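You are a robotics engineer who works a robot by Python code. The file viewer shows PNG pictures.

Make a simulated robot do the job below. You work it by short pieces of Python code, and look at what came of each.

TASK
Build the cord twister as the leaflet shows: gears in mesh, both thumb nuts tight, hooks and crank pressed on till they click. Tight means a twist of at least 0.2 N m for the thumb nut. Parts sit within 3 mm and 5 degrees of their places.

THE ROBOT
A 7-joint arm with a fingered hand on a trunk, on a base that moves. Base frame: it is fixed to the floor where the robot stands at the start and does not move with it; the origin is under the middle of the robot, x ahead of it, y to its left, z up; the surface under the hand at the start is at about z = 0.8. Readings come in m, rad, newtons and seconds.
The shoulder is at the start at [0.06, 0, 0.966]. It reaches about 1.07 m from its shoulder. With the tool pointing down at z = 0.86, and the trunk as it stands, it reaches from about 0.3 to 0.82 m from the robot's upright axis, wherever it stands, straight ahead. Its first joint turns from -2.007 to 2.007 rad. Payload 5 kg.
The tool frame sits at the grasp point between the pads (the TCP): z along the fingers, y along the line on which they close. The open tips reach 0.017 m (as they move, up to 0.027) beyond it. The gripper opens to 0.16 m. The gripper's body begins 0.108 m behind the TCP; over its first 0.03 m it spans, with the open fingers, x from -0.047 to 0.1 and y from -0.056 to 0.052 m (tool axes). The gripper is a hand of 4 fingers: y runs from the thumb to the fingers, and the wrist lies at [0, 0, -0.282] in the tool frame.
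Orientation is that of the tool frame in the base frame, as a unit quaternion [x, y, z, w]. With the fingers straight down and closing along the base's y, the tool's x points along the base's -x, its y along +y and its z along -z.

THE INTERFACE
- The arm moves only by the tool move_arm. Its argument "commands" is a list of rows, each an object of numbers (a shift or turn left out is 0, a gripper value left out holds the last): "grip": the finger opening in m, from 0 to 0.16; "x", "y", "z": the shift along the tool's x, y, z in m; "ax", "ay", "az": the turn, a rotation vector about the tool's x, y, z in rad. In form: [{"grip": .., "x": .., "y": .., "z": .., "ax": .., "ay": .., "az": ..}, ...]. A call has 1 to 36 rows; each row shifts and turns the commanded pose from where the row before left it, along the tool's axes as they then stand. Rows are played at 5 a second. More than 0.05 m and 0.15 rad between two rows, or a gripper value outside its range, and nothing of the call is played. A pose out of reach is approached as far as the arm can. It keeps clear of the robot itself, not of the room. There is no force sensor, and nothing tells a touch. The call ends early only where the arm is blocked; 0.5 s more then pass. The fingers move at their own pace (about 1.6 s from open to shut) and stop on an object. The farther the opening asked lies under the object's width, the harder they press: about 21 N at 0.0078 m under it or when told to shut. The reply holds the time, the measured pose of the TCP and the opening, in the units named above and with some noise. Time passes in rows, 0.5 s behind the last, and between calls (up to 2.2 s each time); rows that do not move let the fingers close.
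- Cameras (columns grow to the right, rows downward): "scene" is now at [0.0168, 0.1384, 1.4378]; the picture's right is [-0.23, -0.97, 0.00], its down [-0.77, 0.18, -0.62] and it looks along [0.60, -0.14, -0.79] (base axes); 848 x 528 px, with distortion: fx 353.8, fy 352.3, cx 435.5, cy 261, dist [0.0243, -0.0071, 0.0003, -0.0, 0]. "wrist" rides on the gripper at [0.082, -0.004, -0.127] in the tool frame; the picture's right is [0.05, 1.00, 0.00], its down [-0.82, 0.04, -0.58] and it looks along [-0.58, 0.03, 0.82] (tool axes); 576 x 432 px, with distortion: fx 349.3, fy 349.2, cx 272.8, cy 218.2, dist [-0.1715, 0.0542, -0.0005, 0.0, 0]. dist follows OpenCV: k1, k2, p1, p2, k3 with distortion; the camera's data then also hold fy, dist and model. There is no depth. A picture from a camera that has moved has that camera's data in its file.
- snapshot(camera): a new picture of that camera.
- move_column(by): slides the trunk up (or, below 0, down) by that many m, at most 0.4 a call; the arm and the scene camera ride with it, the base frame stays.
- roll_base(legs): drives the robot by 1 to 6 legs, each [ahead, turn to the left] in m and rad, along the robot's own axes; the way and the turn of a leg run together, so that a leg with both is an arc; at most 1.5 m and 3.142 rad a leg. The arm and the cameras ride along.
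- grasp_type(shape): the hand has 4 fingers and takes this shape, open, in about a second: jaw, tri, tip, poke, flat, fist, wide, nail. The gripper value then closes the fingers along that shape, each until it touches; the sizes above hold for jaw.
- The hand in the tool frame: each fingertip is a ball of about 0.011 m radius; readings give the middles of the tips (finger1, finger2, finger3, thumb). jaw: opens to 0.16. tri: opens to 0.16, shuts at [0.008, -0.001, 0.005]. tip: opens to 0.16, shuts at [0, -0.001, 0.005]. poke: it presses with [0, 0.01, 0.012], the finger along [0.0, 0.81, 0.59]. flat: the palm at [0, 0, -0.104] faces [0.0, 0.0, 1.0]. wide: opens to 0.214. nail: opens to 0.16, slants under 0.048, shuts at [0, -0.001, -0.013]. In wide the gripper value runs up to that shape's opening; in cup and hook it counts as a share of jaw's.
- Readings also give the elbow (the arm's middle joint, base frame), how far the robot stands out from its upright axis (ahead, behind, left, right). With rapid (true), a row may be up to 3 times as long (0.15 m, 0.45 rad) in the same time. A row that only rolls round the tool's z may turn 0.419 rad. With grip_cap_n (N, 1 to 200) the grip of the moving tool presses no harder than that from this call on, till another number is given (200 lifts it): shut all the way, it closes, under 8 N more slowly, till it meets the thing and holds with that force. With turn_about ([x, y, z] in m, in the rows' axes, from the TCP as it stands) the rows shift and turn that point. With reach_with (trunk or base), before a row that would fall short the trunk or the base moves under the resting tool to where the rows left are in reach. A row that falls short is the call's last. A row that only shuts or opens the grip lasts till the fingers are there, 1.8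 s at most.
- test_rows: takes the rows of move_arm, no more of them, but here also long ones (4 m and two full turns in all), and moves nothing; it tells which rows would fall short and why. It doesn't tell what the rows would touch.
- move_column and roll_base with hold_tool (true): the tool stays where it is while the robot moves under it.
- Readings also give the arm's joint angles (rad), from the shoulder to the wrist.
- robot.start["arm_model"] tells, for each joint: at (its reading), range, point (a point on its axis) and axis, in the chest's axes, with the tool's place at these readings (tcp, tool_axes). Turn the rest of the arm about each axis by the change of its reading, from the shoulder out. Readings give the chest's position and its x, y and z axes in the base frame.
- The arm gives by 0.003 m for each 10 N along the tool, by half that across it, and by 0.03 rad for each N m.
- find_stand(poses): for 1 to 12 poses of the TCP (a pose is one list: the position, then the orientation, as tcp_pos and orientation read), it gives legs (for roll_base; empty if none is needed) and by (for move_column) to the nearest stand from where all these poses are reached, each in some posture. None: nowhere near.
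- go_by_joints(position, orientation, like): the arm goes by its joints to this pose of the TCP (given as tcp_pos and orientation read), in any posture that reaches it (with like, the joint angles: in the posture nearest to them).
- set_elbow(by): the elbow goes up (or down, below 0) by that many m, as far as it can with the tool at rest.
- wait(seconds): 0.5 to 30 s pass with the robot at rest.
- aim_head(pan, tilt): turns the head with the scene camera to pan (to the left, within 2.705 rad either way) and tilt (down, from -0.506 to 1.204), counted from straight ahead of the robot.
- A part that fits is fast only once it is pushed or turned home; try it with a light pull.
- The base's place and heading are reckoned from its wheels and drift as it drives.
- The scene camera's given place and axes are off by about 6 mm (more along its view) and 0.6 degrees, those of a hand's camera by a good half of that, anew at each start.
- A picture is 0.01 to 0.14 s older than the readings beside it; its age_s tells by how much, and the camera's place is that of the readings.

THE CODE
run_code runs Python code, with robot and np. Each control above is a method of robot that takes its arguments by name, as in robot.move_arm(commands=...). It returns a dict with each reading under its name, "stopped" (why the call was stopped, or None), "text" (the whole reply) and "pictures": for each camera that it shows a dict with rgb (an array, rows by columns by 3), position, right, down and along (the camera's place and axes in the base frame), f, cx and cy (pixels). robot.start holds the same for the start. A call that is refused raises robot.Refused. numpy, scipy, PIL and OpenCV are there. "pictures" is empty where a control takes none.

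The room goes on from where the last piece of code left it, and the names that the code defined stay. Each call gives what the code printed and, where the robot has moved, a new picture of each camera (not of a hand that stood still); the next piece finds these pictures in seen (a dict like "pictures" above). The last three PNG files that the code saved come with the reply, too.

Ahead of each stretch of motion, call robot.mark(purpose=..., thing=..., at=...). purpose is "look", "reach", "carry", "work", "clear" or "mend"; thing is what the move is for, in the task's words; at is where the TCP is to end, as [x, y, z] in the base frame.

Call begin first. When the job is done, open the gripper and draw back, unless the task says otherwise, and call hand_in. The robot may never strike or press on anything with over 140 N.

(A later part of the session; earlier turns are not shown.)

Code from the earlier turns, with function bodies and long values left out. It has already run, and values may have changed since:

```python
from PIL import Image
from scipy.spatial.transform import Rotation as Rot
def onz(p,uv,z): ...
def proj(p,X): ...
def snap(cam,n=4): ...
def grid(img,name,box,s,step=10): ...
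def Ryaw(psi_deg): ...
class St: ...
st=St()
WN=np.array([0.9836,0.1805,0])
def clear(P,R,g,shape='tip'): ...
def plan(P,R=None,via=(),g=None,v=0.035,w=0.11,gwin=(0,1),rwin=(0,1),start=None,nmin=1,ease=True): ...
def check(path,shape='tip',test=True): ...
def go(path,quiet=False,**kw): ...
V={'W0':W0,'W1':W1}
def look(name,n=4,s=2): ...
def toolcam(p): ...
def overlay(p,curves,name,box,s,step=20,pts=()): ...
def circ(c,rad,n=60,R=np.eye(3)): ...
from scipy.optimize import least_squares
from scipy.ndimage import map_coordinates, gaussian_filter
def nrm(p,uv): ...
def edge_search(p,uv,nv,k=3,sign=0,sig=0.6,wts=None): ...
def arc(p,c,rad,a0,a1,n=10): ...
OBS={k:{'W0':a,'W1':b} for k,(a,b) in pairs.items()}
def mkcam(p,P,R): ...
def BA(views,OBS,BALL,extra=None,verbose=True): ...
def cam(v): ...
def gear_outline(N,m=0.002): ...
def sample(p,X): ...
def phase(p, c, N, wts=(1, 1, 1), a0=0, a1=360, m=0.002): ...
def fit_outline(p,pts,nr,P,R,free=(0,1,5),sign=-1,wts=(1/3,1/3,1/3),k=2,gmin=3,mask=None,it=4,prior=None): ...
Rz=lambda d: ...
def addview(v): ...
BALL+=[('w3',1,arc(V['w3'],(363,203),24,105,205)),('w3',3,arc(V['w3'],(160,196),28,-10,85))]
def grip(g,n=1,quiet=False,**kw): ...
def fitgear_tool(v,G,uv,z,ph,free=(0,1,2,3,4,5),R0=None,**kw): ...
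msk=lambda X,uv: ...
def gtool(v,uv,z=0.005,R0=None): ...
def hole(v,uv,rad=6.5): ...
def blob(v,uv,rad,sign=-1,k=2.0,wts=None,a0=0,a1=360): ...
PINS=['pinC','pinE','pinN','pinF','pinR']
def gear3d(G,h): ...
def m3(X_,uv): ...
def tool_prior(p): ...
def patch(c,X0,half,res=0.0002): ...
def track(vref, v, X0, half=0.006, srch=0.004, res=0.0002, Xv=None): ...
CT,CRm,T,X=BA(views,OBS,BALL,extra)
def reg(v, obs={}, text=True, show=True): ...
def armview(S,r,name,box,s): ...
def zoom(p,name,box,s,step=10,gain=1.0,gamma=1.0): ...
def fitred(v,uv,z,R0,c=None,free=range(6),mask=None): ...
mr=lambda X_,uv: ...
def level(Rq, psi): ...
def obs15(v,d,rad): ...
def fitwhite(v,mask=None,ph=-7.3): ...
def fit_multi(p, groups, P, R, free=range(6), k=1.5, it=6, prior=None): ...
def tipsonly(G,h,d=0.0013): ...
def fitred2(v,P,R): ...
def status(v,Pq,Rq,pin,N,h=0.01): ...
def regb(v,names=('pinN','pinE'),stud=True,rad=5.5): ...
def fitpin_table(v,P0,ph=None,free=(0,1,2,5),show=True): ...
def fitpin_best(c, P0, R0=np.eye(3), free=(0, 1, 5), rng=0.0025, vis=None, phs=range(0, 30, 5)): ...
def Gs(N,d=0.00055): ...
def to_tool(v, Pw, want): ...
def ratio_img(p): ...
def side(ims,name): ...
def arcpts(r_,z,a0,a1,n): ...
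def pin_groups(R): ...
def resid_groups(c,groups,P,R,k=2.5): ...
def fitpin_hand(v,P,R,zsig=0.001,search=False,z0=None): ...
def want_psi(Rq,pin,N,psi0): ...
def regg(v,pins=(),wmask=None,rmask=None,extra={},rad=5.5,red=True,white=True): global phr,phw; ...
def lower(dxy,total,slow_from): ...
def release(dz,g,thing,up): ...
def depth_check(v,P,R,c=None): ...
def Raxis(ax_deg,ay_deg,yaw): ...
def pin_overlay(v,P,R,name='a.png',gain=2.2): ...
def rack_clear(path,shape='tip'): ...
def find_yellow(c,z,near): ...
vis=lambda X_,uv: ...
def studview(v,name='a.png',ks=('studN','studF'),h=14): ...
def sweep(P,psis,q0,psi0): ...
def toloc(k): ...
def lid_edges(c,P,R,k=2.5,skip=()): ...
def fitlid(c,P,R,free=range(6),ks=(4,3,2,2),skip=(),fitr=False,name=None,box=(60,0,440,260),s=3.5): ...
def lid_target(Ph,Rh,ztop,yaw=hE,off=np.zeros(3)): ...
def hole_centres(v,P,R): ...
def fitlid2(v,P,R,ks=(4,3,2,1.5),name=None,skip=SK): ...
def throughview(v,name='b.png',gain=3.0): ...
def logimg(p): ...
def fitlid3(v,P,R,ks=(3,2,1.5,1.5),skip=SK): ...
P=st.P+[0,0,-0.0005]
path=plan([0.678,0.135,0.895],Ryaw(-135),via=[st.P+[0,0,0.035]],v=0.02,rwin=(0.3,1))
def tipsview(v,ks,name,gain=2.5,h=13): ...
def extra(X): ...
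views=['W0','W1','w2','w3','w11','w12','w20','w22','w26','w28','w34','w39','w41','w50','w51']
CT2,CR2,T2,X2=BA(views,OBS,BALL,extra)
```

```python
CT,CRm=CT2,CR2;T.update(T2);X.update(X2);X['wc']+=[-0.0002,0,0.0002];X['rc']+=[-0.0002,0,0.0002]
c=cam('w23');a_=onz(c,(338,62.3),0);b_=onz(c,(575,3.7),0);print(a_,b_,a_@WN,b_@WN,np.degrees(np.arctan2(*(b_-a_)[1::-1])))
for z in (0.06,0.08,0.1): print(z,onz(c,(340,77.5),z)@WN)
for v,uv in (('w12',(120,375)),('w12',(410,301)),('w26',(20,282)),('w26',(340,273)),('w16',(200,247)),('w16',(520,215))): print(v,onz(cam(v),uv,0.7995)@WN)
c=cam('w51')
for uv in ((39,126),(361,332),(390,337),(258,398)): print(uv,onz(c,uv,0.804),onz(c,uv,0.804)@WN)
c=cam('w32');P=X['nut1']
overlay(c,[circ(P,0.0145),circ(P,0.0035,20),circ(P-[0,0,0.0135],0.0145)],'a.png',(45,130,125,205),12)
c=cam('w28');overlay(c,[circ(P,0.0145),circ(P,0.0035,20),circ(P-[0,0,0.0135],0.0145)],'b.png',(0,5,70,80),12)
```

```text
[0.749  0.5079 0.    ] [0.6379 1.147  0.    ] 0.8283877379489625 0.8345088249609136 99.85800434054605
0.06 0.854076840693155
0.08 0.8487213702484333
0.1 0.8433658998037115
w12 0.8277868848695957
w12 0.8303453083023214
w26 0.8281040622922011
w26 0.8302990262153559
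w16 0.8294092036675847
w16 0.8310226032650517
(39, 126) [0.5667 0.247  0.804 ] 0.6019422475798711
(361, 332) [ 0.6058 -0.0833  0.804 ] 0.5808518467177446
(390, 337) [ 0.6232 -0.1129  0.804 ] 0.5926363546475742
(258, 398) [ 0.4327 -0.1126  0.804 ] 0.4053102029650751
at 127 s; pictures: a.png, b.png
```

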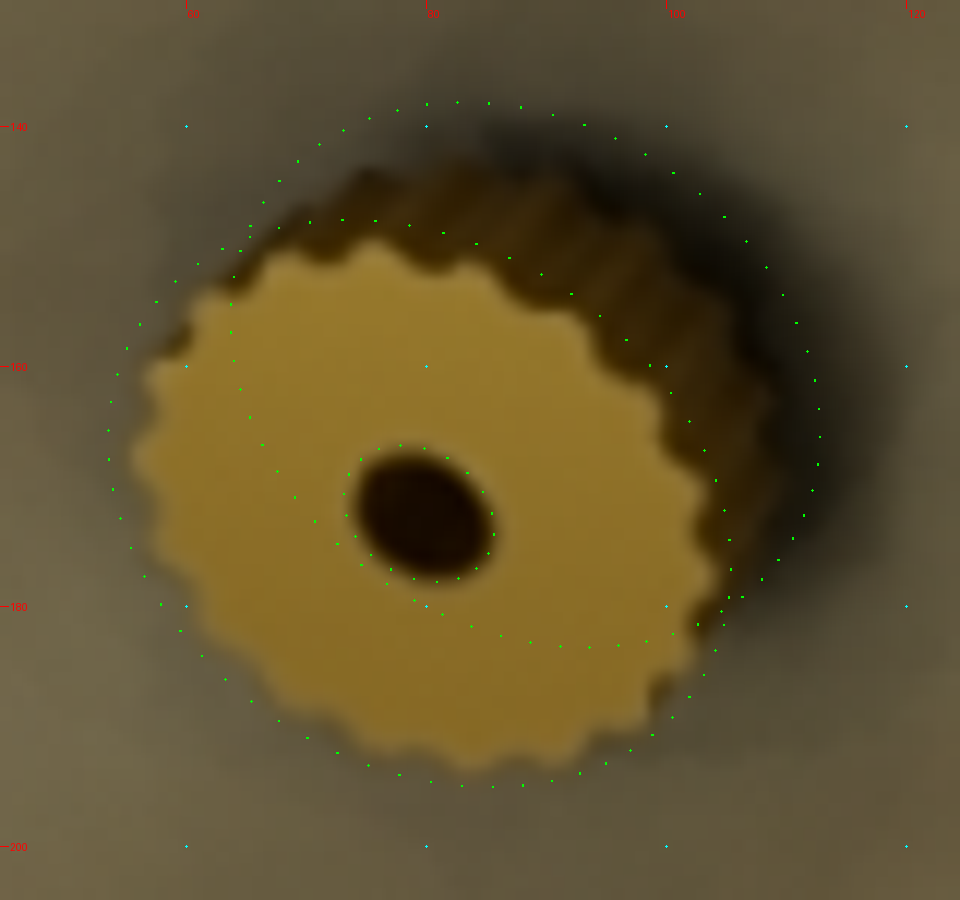

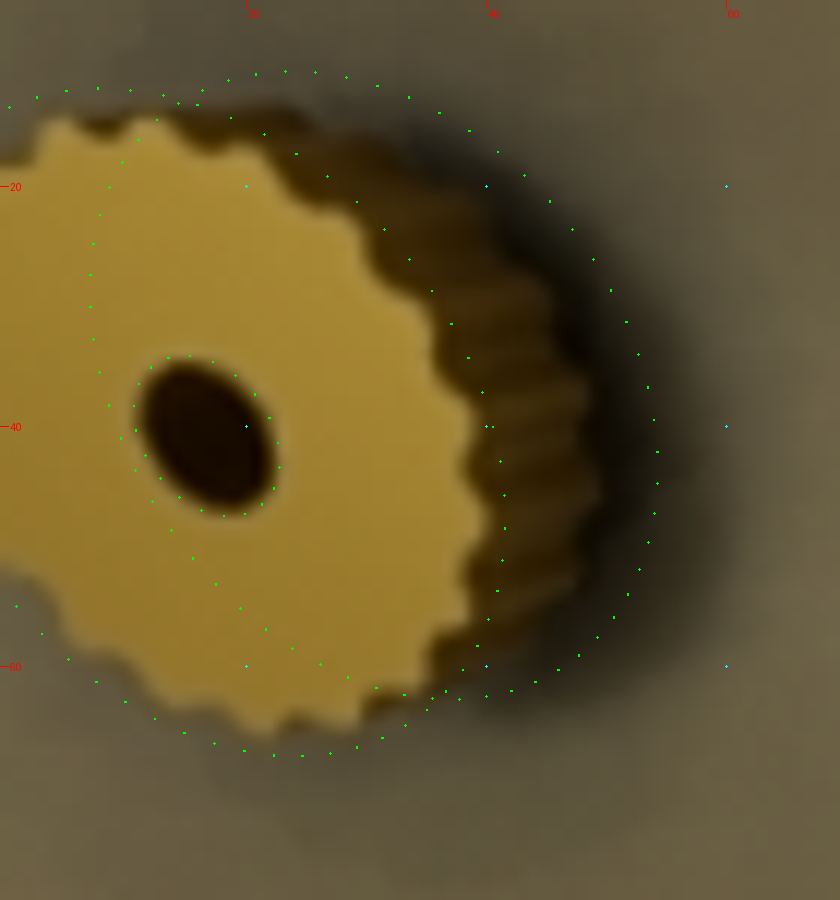

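```python
WD=0.843
robot.mark(purpose='reach',thing='thumb nut',at=[0.6673,0.025,0.818])
path=plan([0.6673,0.025,0.845],Ryaw(-92),via=[(0.665,0.04,0.90)],v=0.025,g=0.042,rwin=(0.3,1),w=0.14);check(path,test=False)
go(path);p=look('w52',n=6);addview('w52');c=cam('w52');print('pose-cmd',(T['w52'][0]-st.P)*1e3,st.r['fingertips'])
def polar(c,P,R=np.eye(3),r0=0.011,r1=0.0155,wts=(0.7,0.4,-1.0),sign=-1,n=360):
    a=np.radians(np.arange(n)*360/n);rr=np.arange(r0,r1,0.00005);Q=np.stack([np.outer(np.cos(a),rr),np.outer(np.sin(a),rr),np.zeros((n,len(rr)))],-1).reshape(-1,3)
    v=(sample(c,Q@R.T+P)@np.array(wts)).reshape(n,-1);g=np.gradient(gaussian_filter(v,(0,4)),axis=1)*sign;return a,rr[g.argmax(1)],g.max(1)
P=X['nut1'].copy()
for i in range(3):
    a,rr,g=polar(c,P);A=np.c_[np.ones(360),np.cos(a),np.sin(a),np.cos(18*a),np.sin(18*a)];so=least_squares(lambda x:(A@x-rr)*1e3,np.r_[0.013,0,0,0,0],loss='soft_l1',f_scale=0.1,x_scale=0.001);P[:2]+=so.x[1:3]
print(P,so.x*1e3,np.std(so.fun),[round(abs(((rr-rr.mean())*np.exp(1j*N*a)).mean())*1e3,3) for N in range(15,22)])
a2,r2,g2=polar(c,P,r0=0.002,r1=0.005,sign=1);print(np.median(r2),(r2*np.cos(a2)).mean()*2,(r2*np.sin(a2)).mean()*2)
NR,NA=so.x[0],np.hypot(*so.x[3:]);nph=np.degrees(np.arctan2(so.x[4],so.x[3]))/18;Pn=P;NH=np.median(r2);print(NR,NA,nph)
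u=proj(c,P).astype(int);overlay(c,[P+np.c_[np.cos(a),np.sin(a),0*a][::2]*(A@so.x)[::2,None],circ(P-[0,0,0.010],NR),circ(P,NH,20)],'a.png',(u[0]-50,u[1]-50,u[0]+50,u[1]+40),10)
```

```text
rows 11 min clear leaf,wall,arm,-ikerr [ 0.0559  0.0405  0.06   -0.    ] q end [-0.18  0.77 -0.2   1.57 -0.07  0.96 -0.31] q7 range [-0.31  0.47]
t 130.2 cmd [0.6673 0.025  0.845 ] err mm [ 0.9  0.5 -0.3] rot err [ 0.0013 -0.0043  0.001 ] open 0.0404 q [-0.175, 0.768, -0.187, 1.573, -0.072, 0.949, -0.3] chest [-0.0001, -0.0001, 1.1157]
pose-cmd [ 0.784   0.5207 -0.1814] [[0.03, 0.1249, -0.0141], [0.0, 0.0309, 0.0061], [-0.0304, 0.1247, -0.0152], [0.0002, -0.033, 0.0043]]
[0.6673 0.0241 0.813 ] [13.1185  0.0003  0.0036  0.2937 -0.267 ] 0.08797975324762425 [np.float64(0.004), np.float64(0.003), np.float64(0.014), np.float64(0.199), np.float64(0.012), np.float64(0.013), np.float64(0.002)]
0.0029500000000000025 1.9977191399599754e-05 -2.2561364804830742e-05
0.013118512776526292 0.0003968794594971467 -2.348714940244678
at 130 s; pictures: scene, wrist, w52.png, a.png
```

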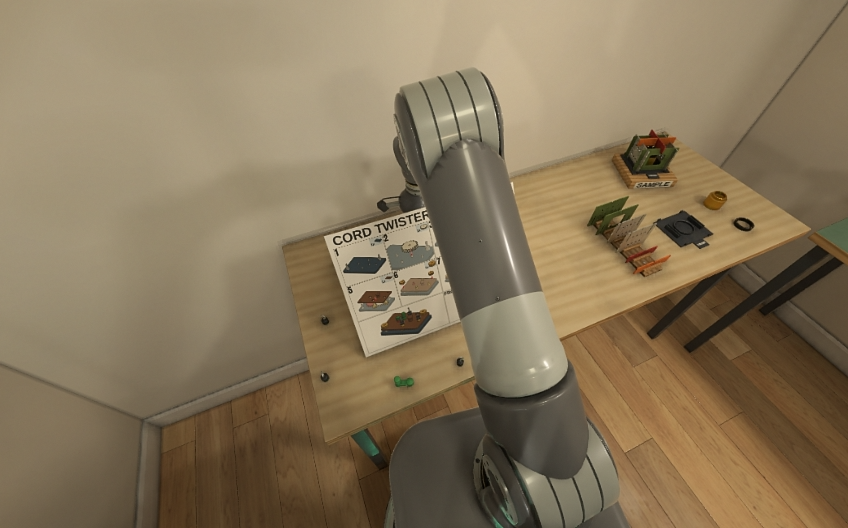

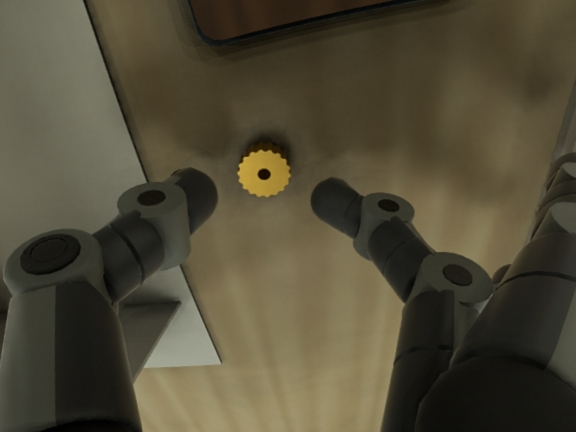

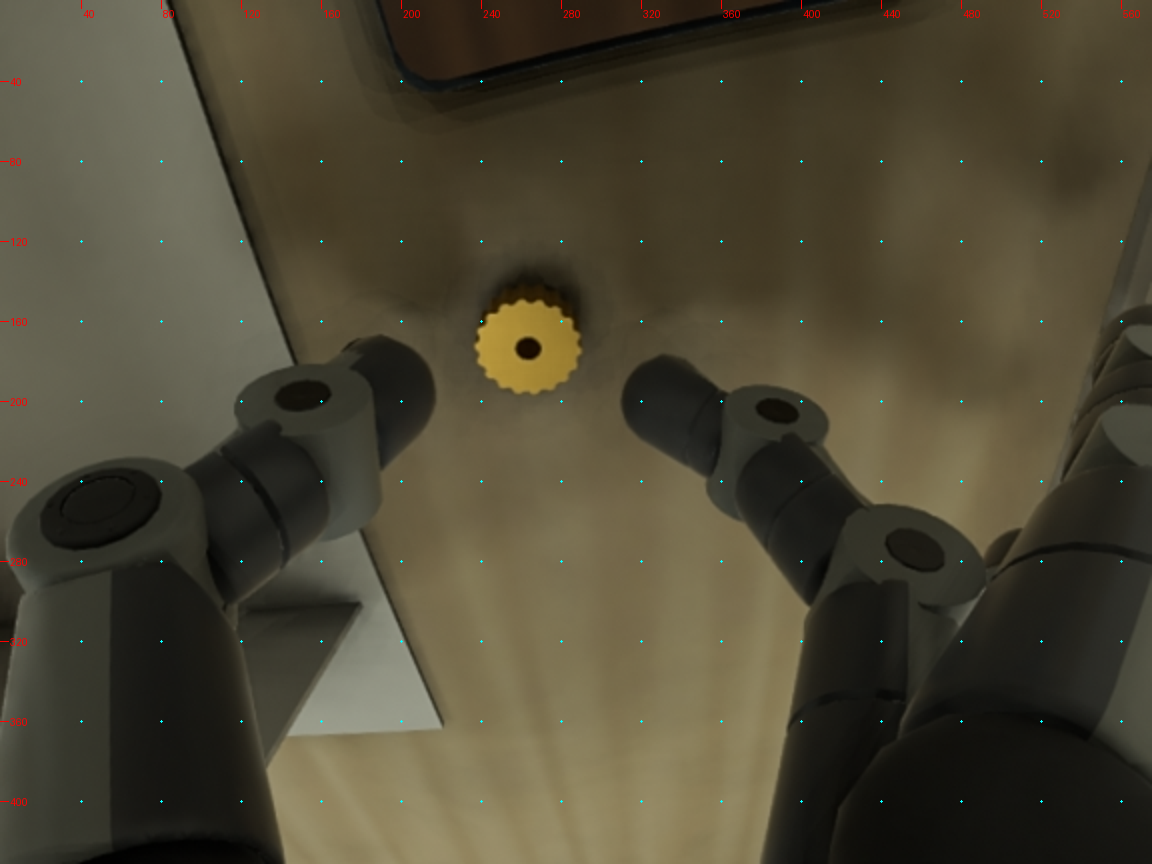

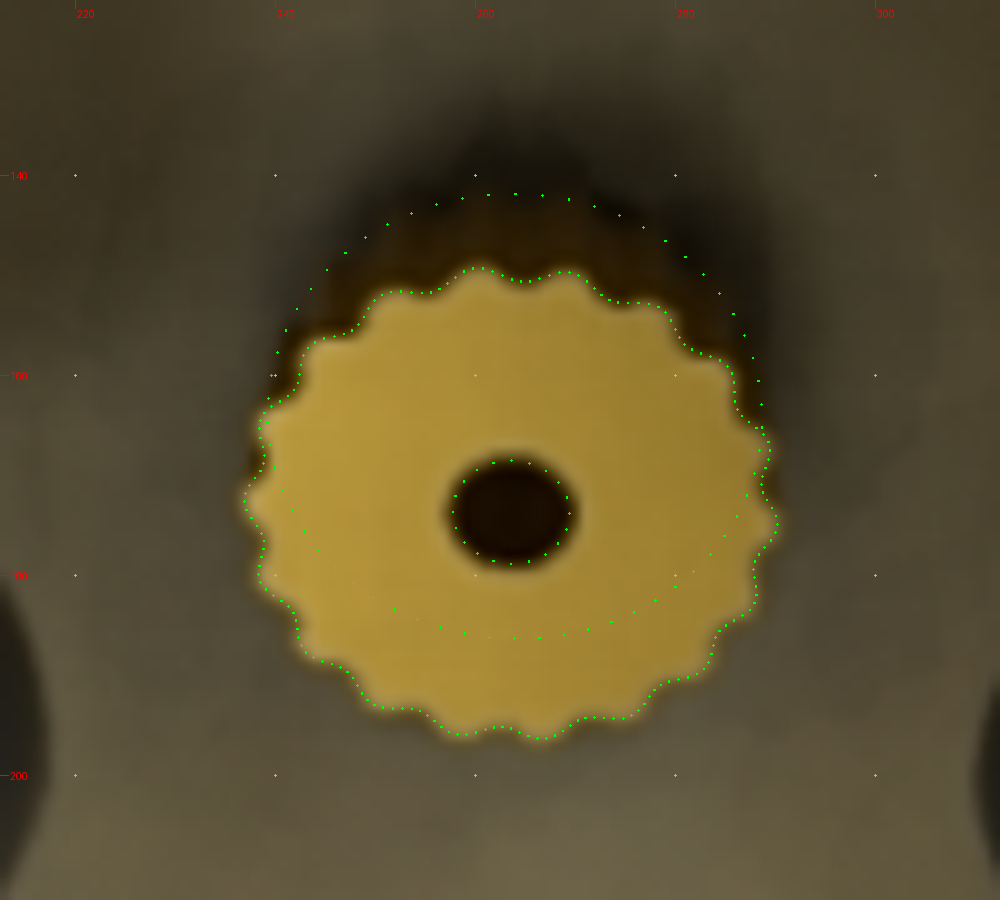

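```python
import inspect
grid(V['w52']['rgb'],'w52.png',(0,0,576,432),2,step=40)
S5=snap('scene',2);grid(S5['rgb'],'S5.png',(0,0,848,528),1.5 if False else 2,step=40)
print({k:v for k,v in st.r.items() if k not in('pictures','text')})
import os; print([f for f in os.listdir('.') if f.endswith('.png')])
```

```text
{'stopped': None, 't': 130.2, 'tcp_pos': [0.6682, 0.0255, 0.8447], 'orientation': [0.719, 0.695, 0.002, 0.001], 'opening': 0.0404, 'shape': 'tip', 'fingertips': [[0.03, 0.1249, -0.0141], [0.0, 0.0309, 0.0061], [-0.0304, 0.1247, -0.0152], [0.0002, -0.033, 0.0043]], 'joint angles': [-0.175, 0.768, -0.187, 1.573, -0.072, 0.949, -0.3], 'elbow': [0.3554, 0.0407, 1.3649], "joints allow a turn about the tool's z of": [4.538, -3.142], 'trunk travel left (down, up)': [-0.725, 0.265], 'robot x, y, heading': [-0.0011, 0.0023, 0.001], 'stands out': [0.808, 0.302, 0.345, 0.345], 'chest position': [-0.0001, -0.0001, 1.1157], 'chest axes': [[1.0, 0.0, 0.0001], [0.0, 1.0, -0.0001], [-0.0001, 0.0001, 1.0]], 'head pan, tilt': [-0.232, 0.906]}
['w11.png', 'w51.png', 'w2.png', 'w13.png', 'w12.png', 'h_w30.png', 'w29.png', 'h_w31.png', 'a.png', 'c.png', 'h_w25.png', 'w47.png', 'w42.png', 'w16.png', 'S5.png', 'h_w24.png', 'h_w38.png', 'w20.png', 'w52.png', 'w32.png', 'h_w26.png', 'h_w27.png', 'w26.png', 'h_w37.png', 'w35.png', 'w50.png', 'w3.png', 'w22.png', 'w39.png', 'b.png']
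at 130 s; pictures: w52.png, S5.png
```

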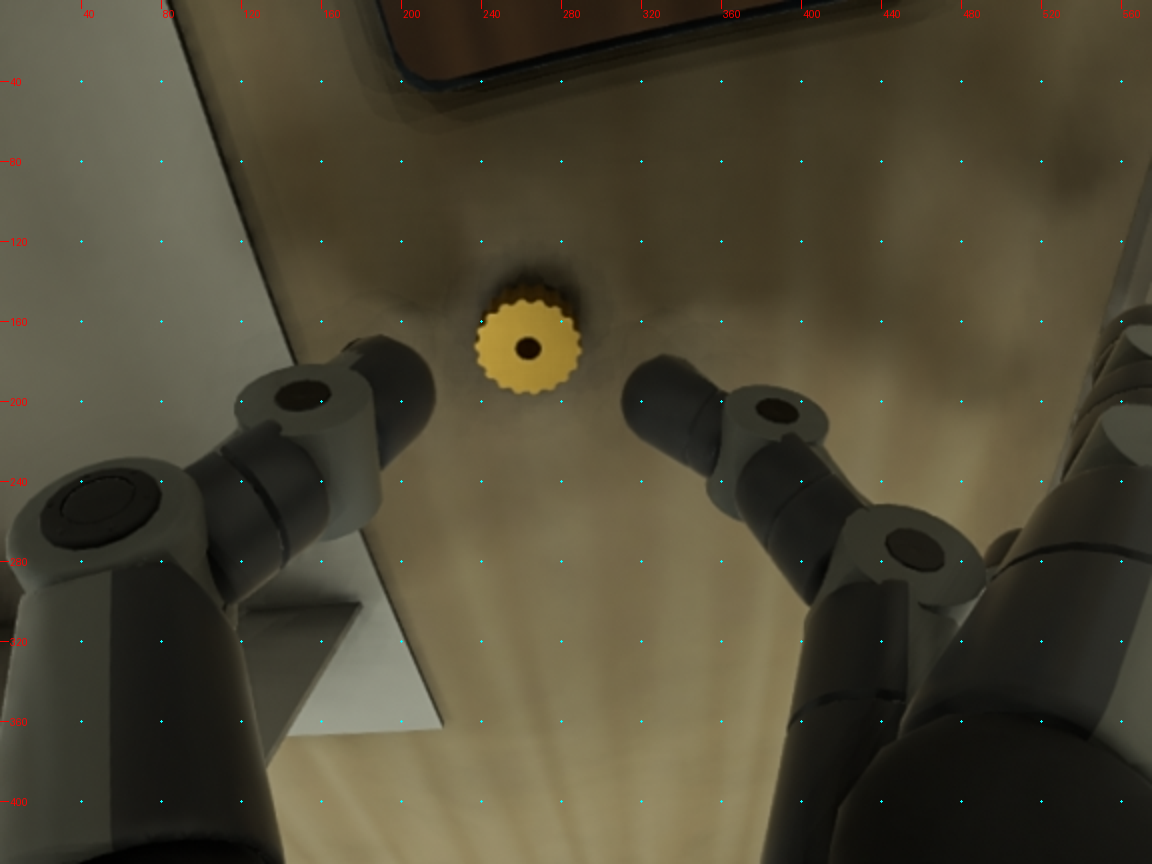

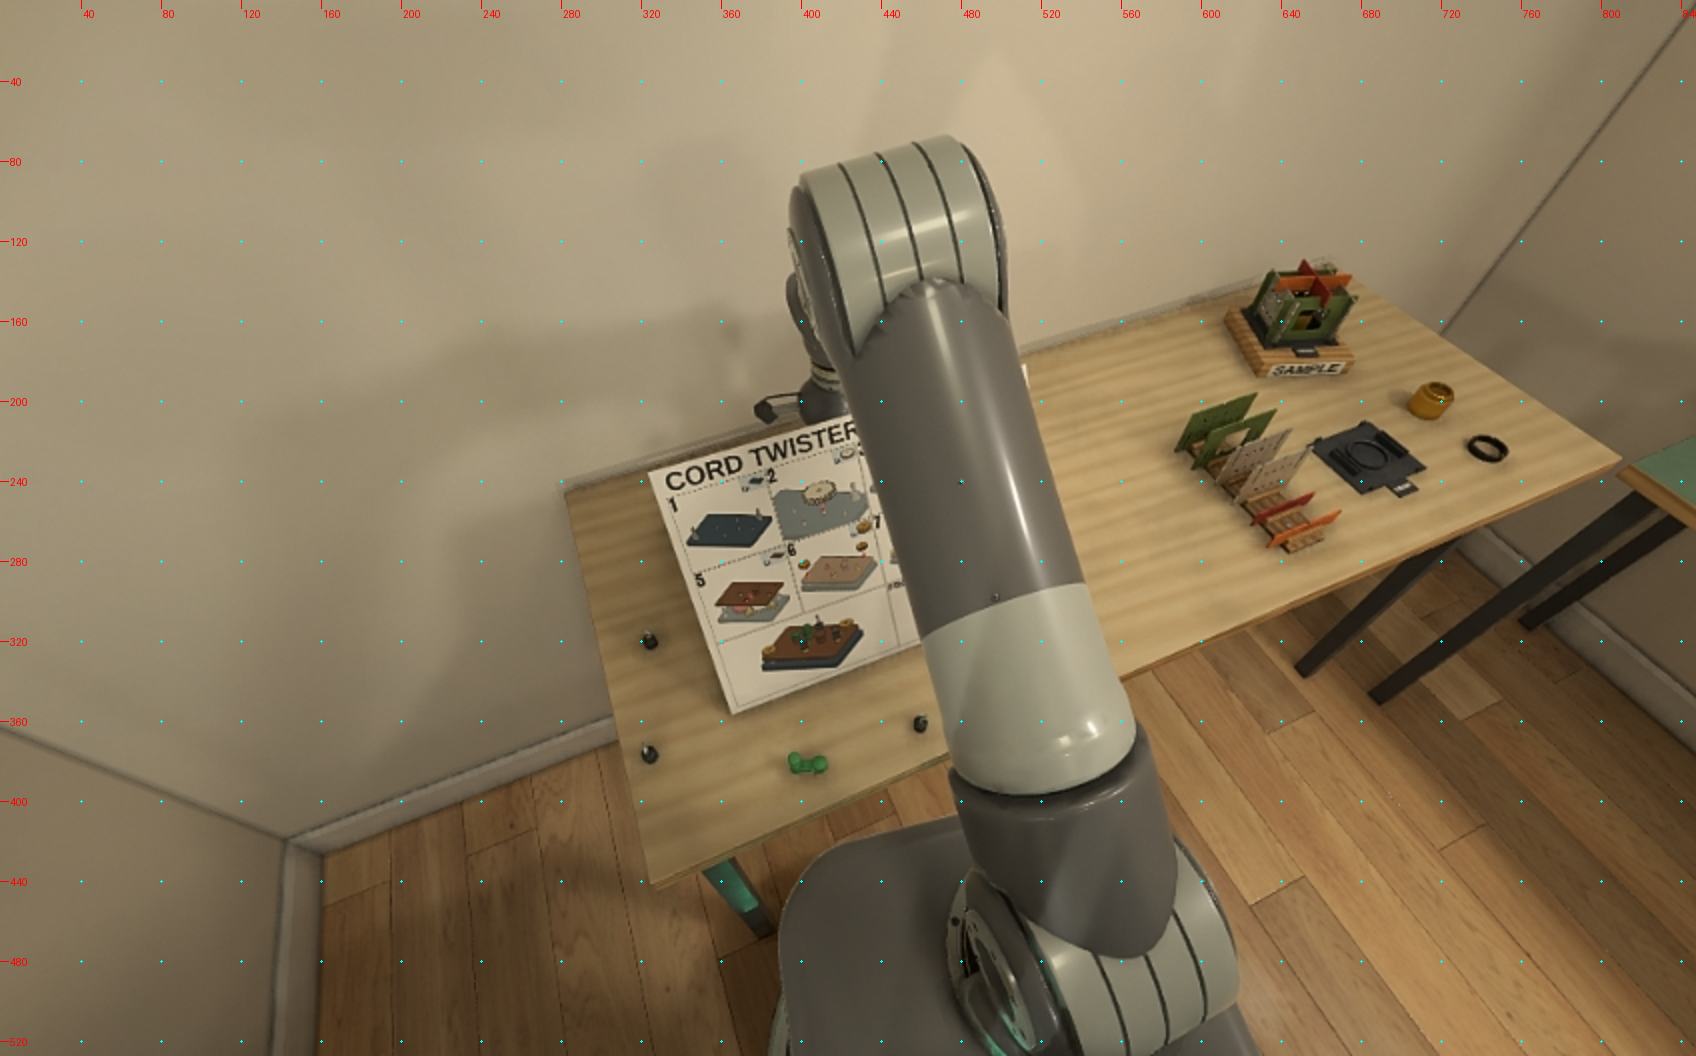

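```python
Pg=to_tool('w52',Pn,[0,-0.0005,0.0048]);print(Pg)
robot.mark(purpose='reach',thing='thumb nut',at=[float(x) for x in Pg])
go(plan(Pg,g=0.036,v=0.012),quiet=True)
grip(0.016,1,grip_cap_n=12)
print(st.r['fingertips'])
look('w53',4,0);c=addview('w53')
overlay(c,[circ(Pn,NR),circ(Pn,0.0033,24)],'a.png',(180,140,360,290),6)
```

```text
[0.667  0.0236 0.818 ]
t 132.4 cmd [0.667  0.0236 0.818 ] err mm [-1.  -0.8  0.6] rot err [ 0.0028 -0.     -0.0019] open 0.0273 q [-0.164, 0.813, -0.178, 1.567, -0.052, 0.908, -0.295] chest [-0.0001, -0.0001, 1.1157]
[[0.0305, 0.1092, -0.0036], [-0.0001, 0.0202, 0.0047], [-0.0306, 0.1103, -0.0034], [-0.0005, -0.0241, 0.0029]]
at 132 s; pictures: scene, wrist, a.png
```

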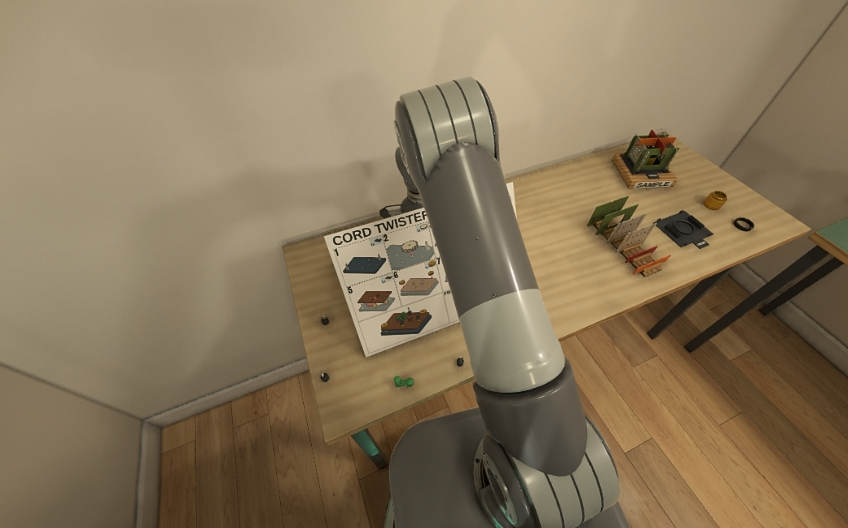

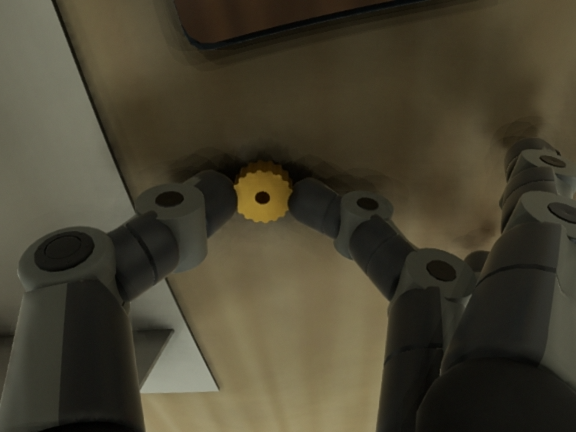

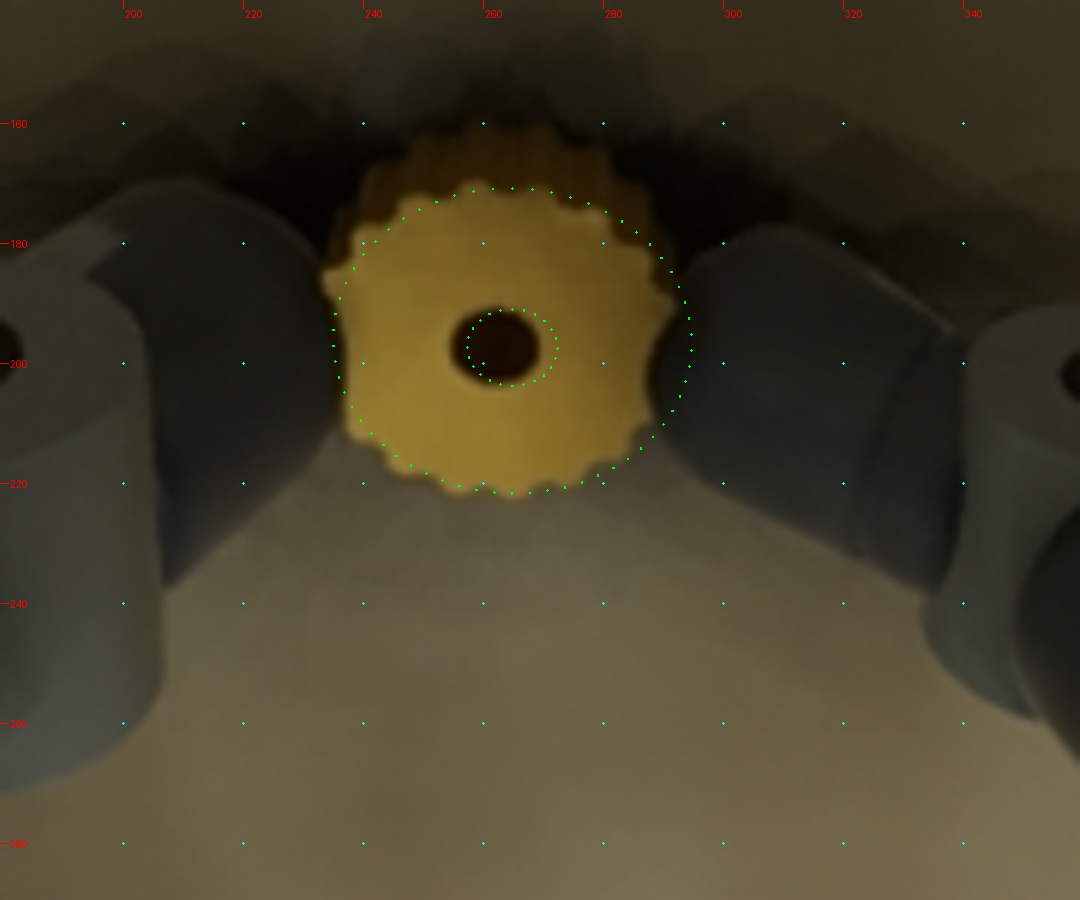

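```python
Ph=np.array([X['studF'][0],X['studF'][1],0.885])
p1=plan(st.P+[0,0,0.02],v=0.01,ease=False)
p2=plan(Ph,Ryaw(55),via=[(0.667,0.0236,0.895),(0.675,0.07,0.895),(0.68,0.11,0.89)],rwin=(0.05,0.85),w=0.14,start=p1[-1])
path=p1+p2
check(path)
for p,r_,g in path: print(np.round(p,3),np.round(clear(p,r_,g),3))
```

```text
rows 34 min clear leaf,wall,arm,-ikerr [ 0.039   0.0382  0.0471 -0.    ] q end [ 0.    0.91  0.36  1.21 -0.67  1.26 -2.5 ] q7 range [-2.5 -0.3]
every row is in reach
fingertips at the last pose, as now bent (base frame): [[0.625, 0.172, 0.887], [0.715, 0.145, 0.88], [0.658, 0.222, 0.889], [0.751, 0.12, 0.882]]
[0.667 0.024 0.825] [0.052 0.041]
[0.667 0.024 0.831] [0.054 0.041]
[0.667 0.024 0.838] [0.055 0.041]
[0.667 0.024 0.84 ] [0.055 0.041]
[0.667 0.024 0.843] [0.055 0.041]
[0.667 0.024 0.846] [0.056 0.041]
[0.667 0.024 0.85 ] [0.056 0.041]
[0.667 0.025 0.855] [0.057 0.043]
[0.668 0.027 0.859] [0.058 0.042]
[0.668 0.029 0.864] [0.06 0.04]
[0.668 0.031 0.869] [0.062 0.038]
[0.669 0.035 0.874] [0.064 0.038]
[0.67  0.04  0.878] [0.064 0.04 ]
[0.671 0.045 0.882] [0.056 0.043]
[0.672 0.051 0.885] [0.05  0.048]
[0.674 0.057 0.887] [0.045 0.054]
[0.675 0.064 0.889] [0.041 0.063]
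[0.677 0.07  0.89 ] [0.039 0.073]
[0.68  0.077 0.89 ] [0.039 0.084]
[0.682 0.083 0.891] [0.041 0.096]
[0.685 0.09  0.89 ] [0.044 0.093]
[0.688 0.096 0.89 ] [0.049 0.089]
[0.692 0.101 0.89 ] [0.056 0.084]
[0.696 0.107 0.889] [0.063 0.079]
[0.7   0.111 0.889] [0.072 0.075]
[0.704 0.116 0.888] [0.082 0.07 ]
[0.708 0.12  0.888] [0.092 0.065]
[0.712 0.123 0.887] [0.099 0.06 ]
[0.716 0.126 0.887] [0.103 0.056]
[0.72  0.128 0.886] [0.107 0.052]
[0.723 0.13  0.886] [0.11  0.048]
[0.726 0.132 0.885] [0.113 0.045]
[0.729 0.133 0.885] [0.116 0.042]
[0.731 0.134 0.885] [0.118 0.04 ]
at 132 s; pictures: scene, wrist
```

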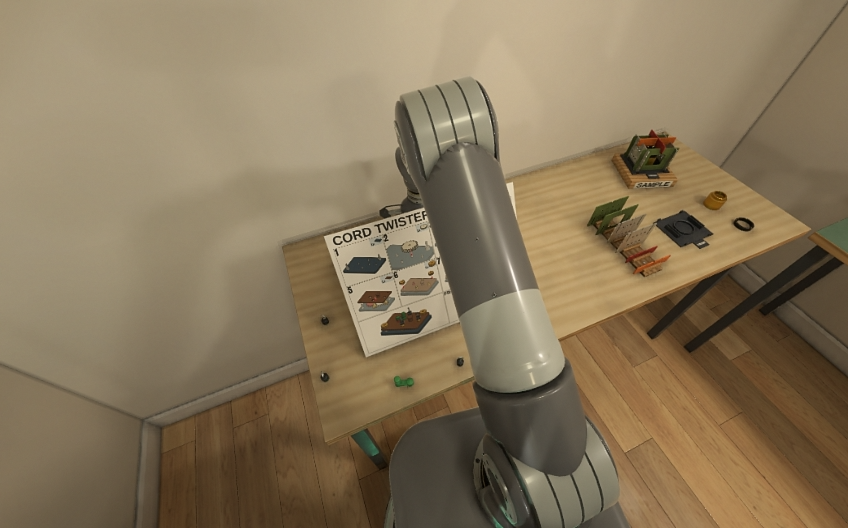

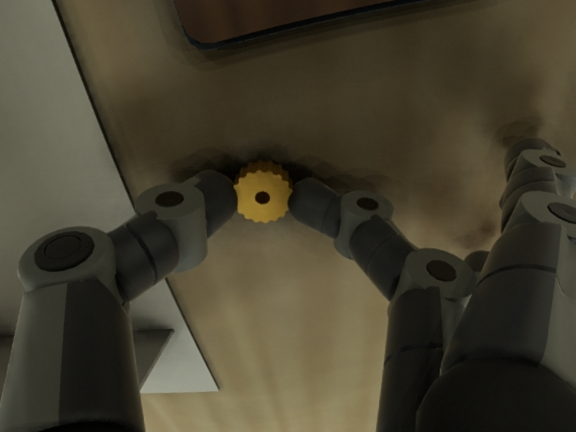

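```python
robot.mark(purpose='carry',thing='thumb nut',at=[0.7306,0.1339,0.86])
go(p1)
print(st.r['fingertips'])
look('w54',4,0);c=toolcam(V['w54'])
zoom(V['w54'],'a.png',(180,140,360,290),6)
```

```text
t 133.4 cmd [0.667  0.0236 0.838 ] err mm [ 0.2 -0.2 -1.5] rot err [ 0.0014 -0.0014 -0.0047] open 0.0269 q [-0.169, 0.778, -0.183, 1.573, -0.068, 0.937, -0.3] chest [0.0, -0.0001, 1.1157]
[[0.0301, 0.0963, 0.0043], [-0.0002, 0.0221, 0.0055], [-0.0298, 0.097, 0.0035], [-0.0005, -0.0241, 0.0029]]
at 133 s; pictures: scene, wrist, a.png
```

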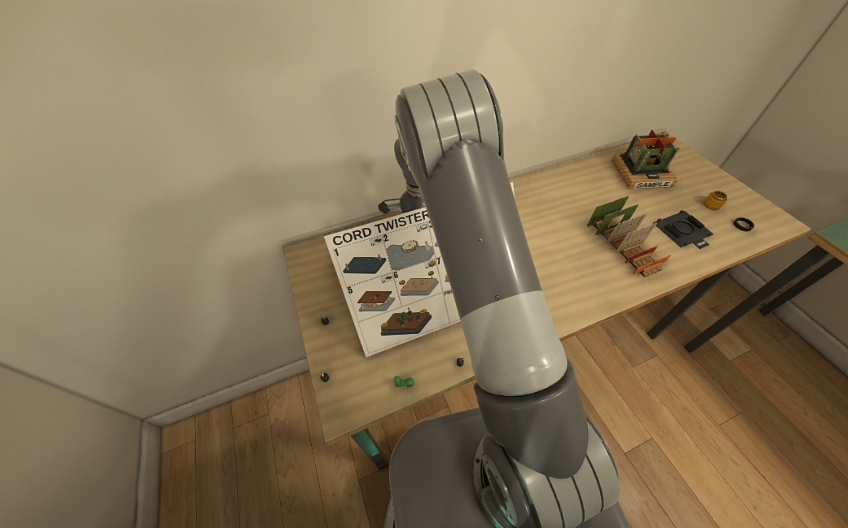

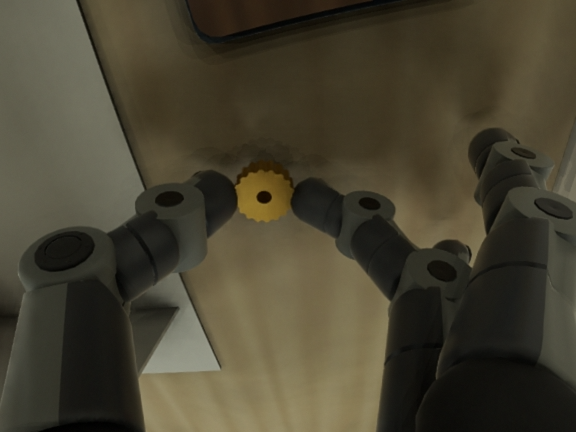

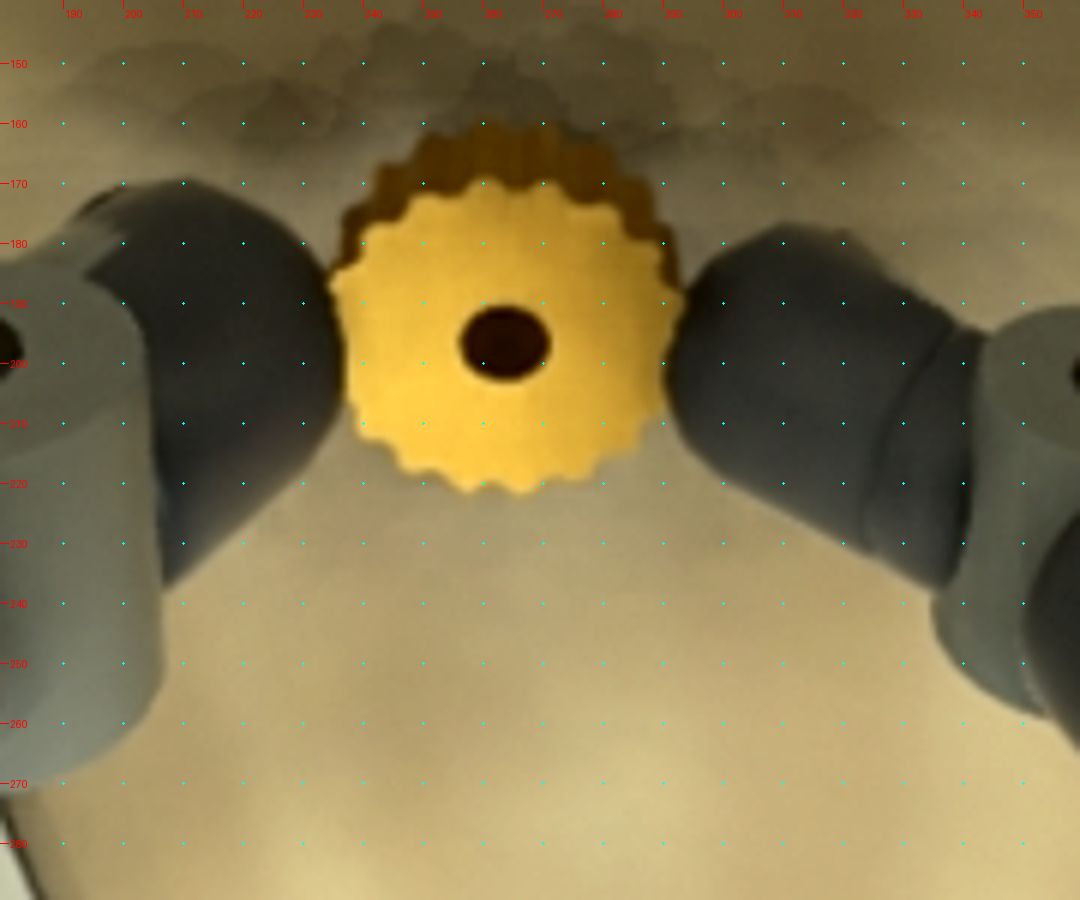

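```python
go(p2,grip_cap_n=5)
print(st.r['fingertips'])
look('w55',4,2)
```

```text
t 139.9 cmd [0.7306 0.1339 0.885 ] err mm [0.4 0.1 0.1] rot err [-0.0027  0.0009 -0.0013] open 0.0242 q [0.01, 0.916, 0.367, 1.21, -0.681, 1.265, -2.498] chest [0.0001, -0.0, 1.1157]
[[0.0296, 0.1096, -0.0032], [-0.0002, 0.0221, 0.0055], [-0.0299, 0.1094, -0.0046], [0.0005, -0.0253, 0.0041]]
at 140 s; pictures: scene, wrist, w55.png
```

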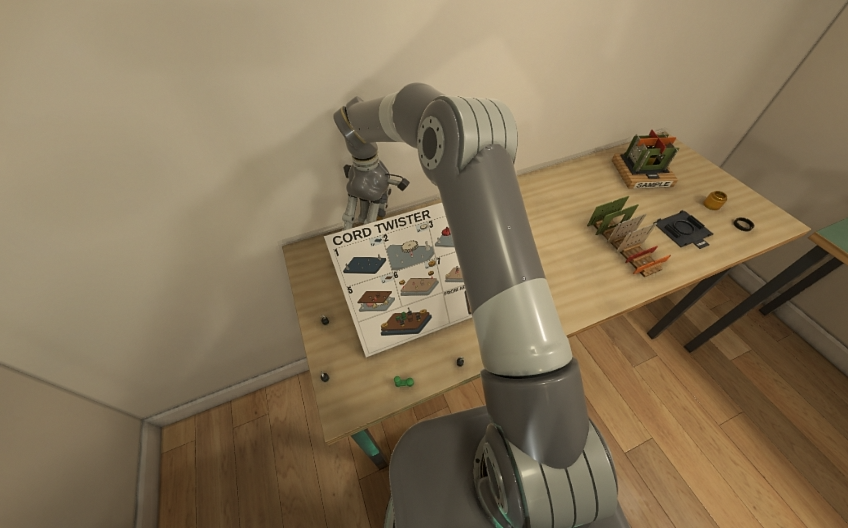

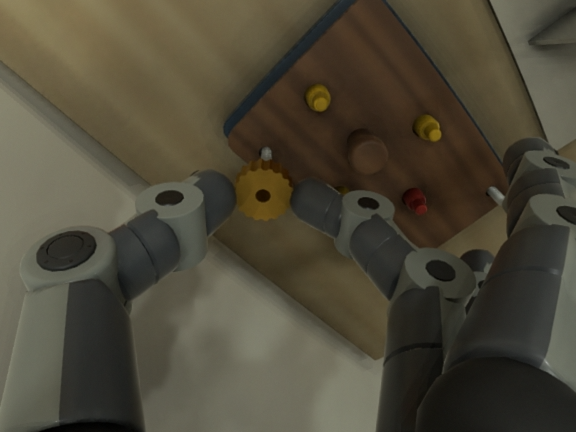

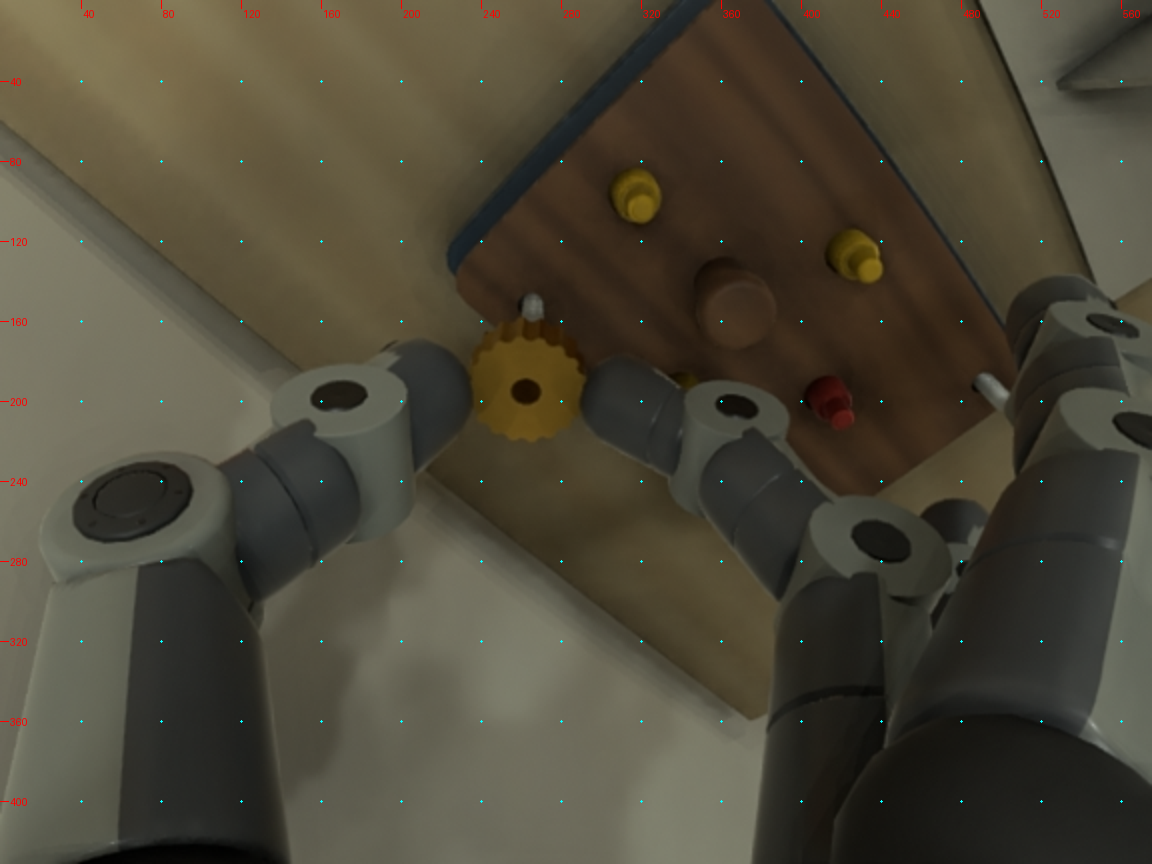

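```python
addview('w55')
tipsview('w55',['studF','tipE','tipN','tipR'],'a.png',gain=1.8)
zoom(V['w55'],'b.png',(220,135,310,230),11,gamma=0.8)
```

```text
studF [265.9 161.4]
tipE [321.1 103.6]
tipN [436.2 134.7]
tipR [422.1 209.2]
at 140 s; pictures: a.png, b.png
```

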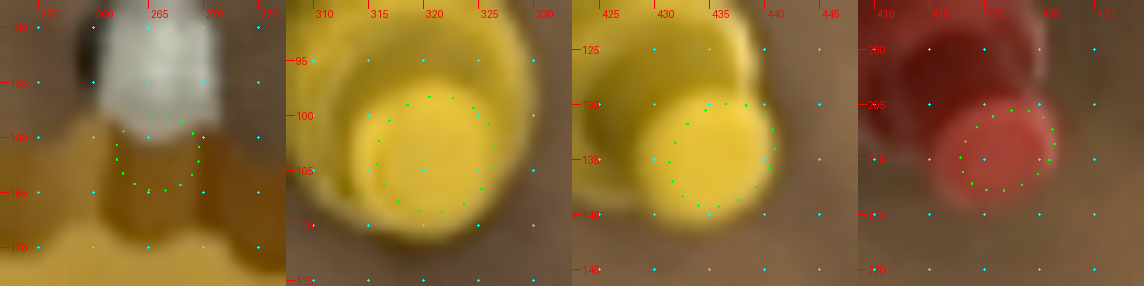

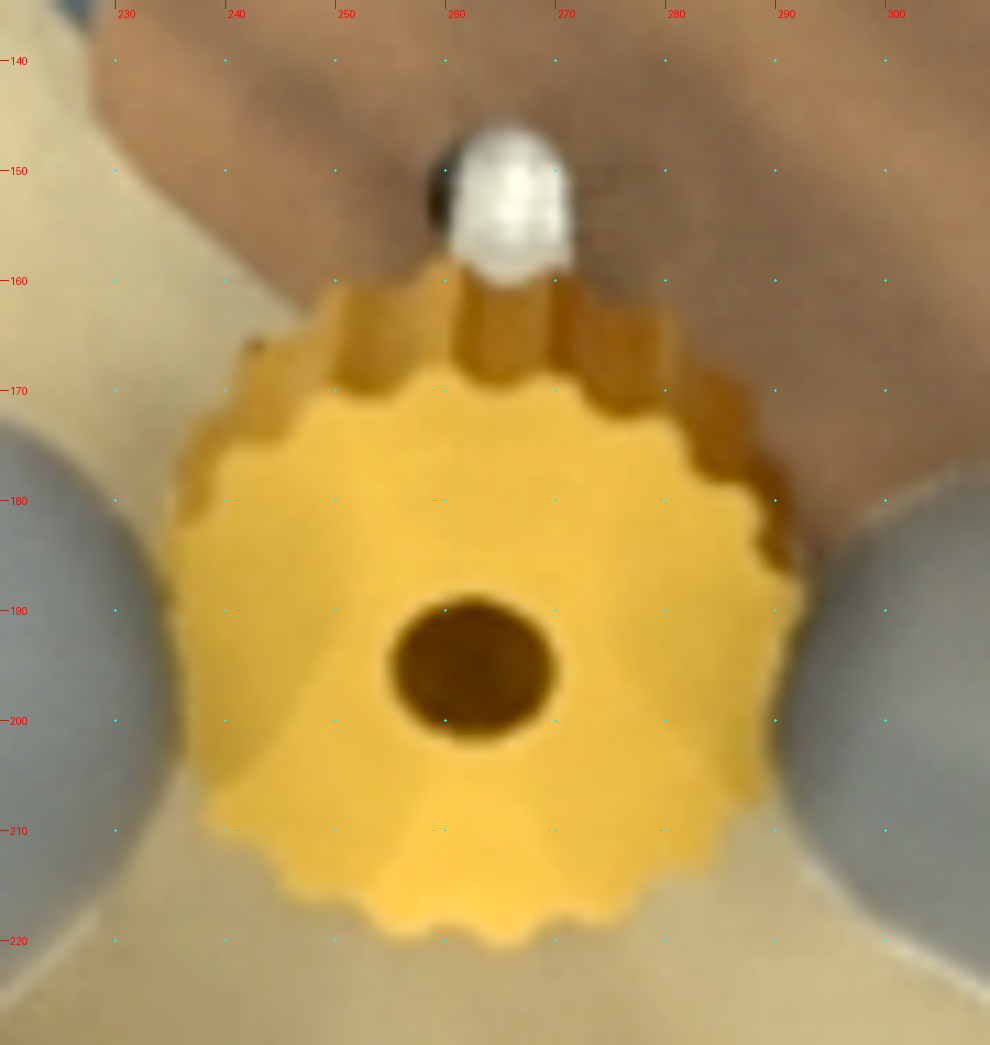

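```python
def nut_pts(z=0,n=216):
    a=np.linspace(0,2*np.pi,n,endpoint=False);r=NR+NA*np.cos(18*a);dr=-18*NA*np.sin(18*a)
    p=np.c_[r*np.cos(a),r*np.sin(a),0*a+z];t=np.c_[dr*np.cos(a)-r*np.sin(a),dr*np.sin(a)+r*np.cos(a)];nr=np.c_[t[:,1],-t[:,0],0*a];return p,nr/np.linalg.norm(nr,axis=1,keepdims=True)
def fitnut(v,P0=None,yaws=np.arange(0,20,4),zprior=None,name=None,free=range(6),R0=np.eye(3),lim=0.009):
    c=toolcam(V[v]);pt,nr=nut_pts();pb,_=nut_pts(0.010);ph=circ([0,0,0],0.0033,36);nh=ph/0.0033
    if P0 is None:
        u=hole(v,(262.5,196));P0=onz(c,u,zprior)
    G=[(pt,nr,-1,(0.5,0.5,0.0),lambda d,uv:(d[:,0]>0.006)),(pt,nr,-1,(0.7,0.4,-1.0),lambda d,uv:(d[:,0]<-0.007)),(ph,nh,1,(.5,.5,0),lambda d,uv:np.ones(len(d),bool)),(pb,nr,-1,(0.7,0.4,-1.0),lambda d,uv:(d[:,0]>0.008))]
    best=None
    for y in yaws:
        pr=(lambda P,R:np.array([(P[2]-zprior)/0.0003*0.3])) if zprior is not None else None
        o=fit_multi(c,G,P0,R0@Rz(y),free=free,prior=pr,it=5)
        if best is None or o[2]['rms']<best[2]['rms']: best=o
    P,R,inf,pts=best
    print(v,'P',np.round(P*1e3,2),'axis deg',np.round(np.degrees(R[:2,2]),1),'yaw',round(np.degrees(np.arctan2(R[1,0],R[0,0]))%20,1),inf)
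    if name:
        u=proj(c,P).astype(int);q=dict(c);q['rgb']=(np.clip(c['rgb']/255*1.6,0,1)**0.8*255).astype(np.uint8);overlay(q,[pts@R.T+P],name,(u[0]-42,u[1]-48,u[0]+42,u[1]+36),11)
    return P,R
P_,R_=T['w52'];Pt=R_.T@(Pn-P_);print(Pt)
fitnut('w52',P0=Pt)
fitnut('w53',zprior=0.0052);fitnut('w54',zprior=0.0052)
fitnut('w54',P0=np.array([0,-0.0013,0.0052]))
fitnut('w55',P0=np.array([0.0005,-0.002,0.0052]))
Pq,Rq=fitnut('w55',zprior=0.0052,name='a.png')
```

```text
[-0.0015 -0.0009  0.0318]
w52 P [-3.12 -0.87 34.76] axis deg [-0.5 -0.2] yaw 10.4 {'n': [74, 69, 36, 63], 'rms': 0.19, 'bias': array([ 0.36,  0.23, -0.07,  0.  ])}
w53 P [ 0.51 -1.05  5.86] axis deg [-0.3  0.9] yaw 11.8 {'n': [75, 69, 36, 63], 'rms': 0.18, 'bias': array([ 0.11,  0.  , -0.06, -0.05])}
w54 P [ 0.36 -0.37  6.66] axis deg [-0.3 -1. ] yaw 11.6 {'n': [75, 69, 36, 59], 'rms': 0.24, 'bias': array([ 0.15, -0.02, -0.01, -0.23])}
w54 P [-0.41 -0.37  7.93] axis deg [-0.4 -1. ] yaw 11.7 {'n': [75, 69, 36, 63], 'rms': 0.22, 'bias': array([0.34, 0.17, 0.05, 0.06])}
w55 P [-0.35 -0.88  8.98] axis deg [-0.9  0.9] yaw 11.9 {'n': [74, 69, 36, 63], 'rms': 0.21, 'bias': array([0.32, 0.1 , 0.08, 0.24])}
w55 P [ 0.4  -0.86  7.7 ] axis deg [-0.9  0.9] yaw 11.9 {'n': [74, 69, 36, 63], 'rms': 0.27, 'bias': array([ 0.13, -0.16,  0.01, -0.01])}
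at 140 s; pictures: a.png
```

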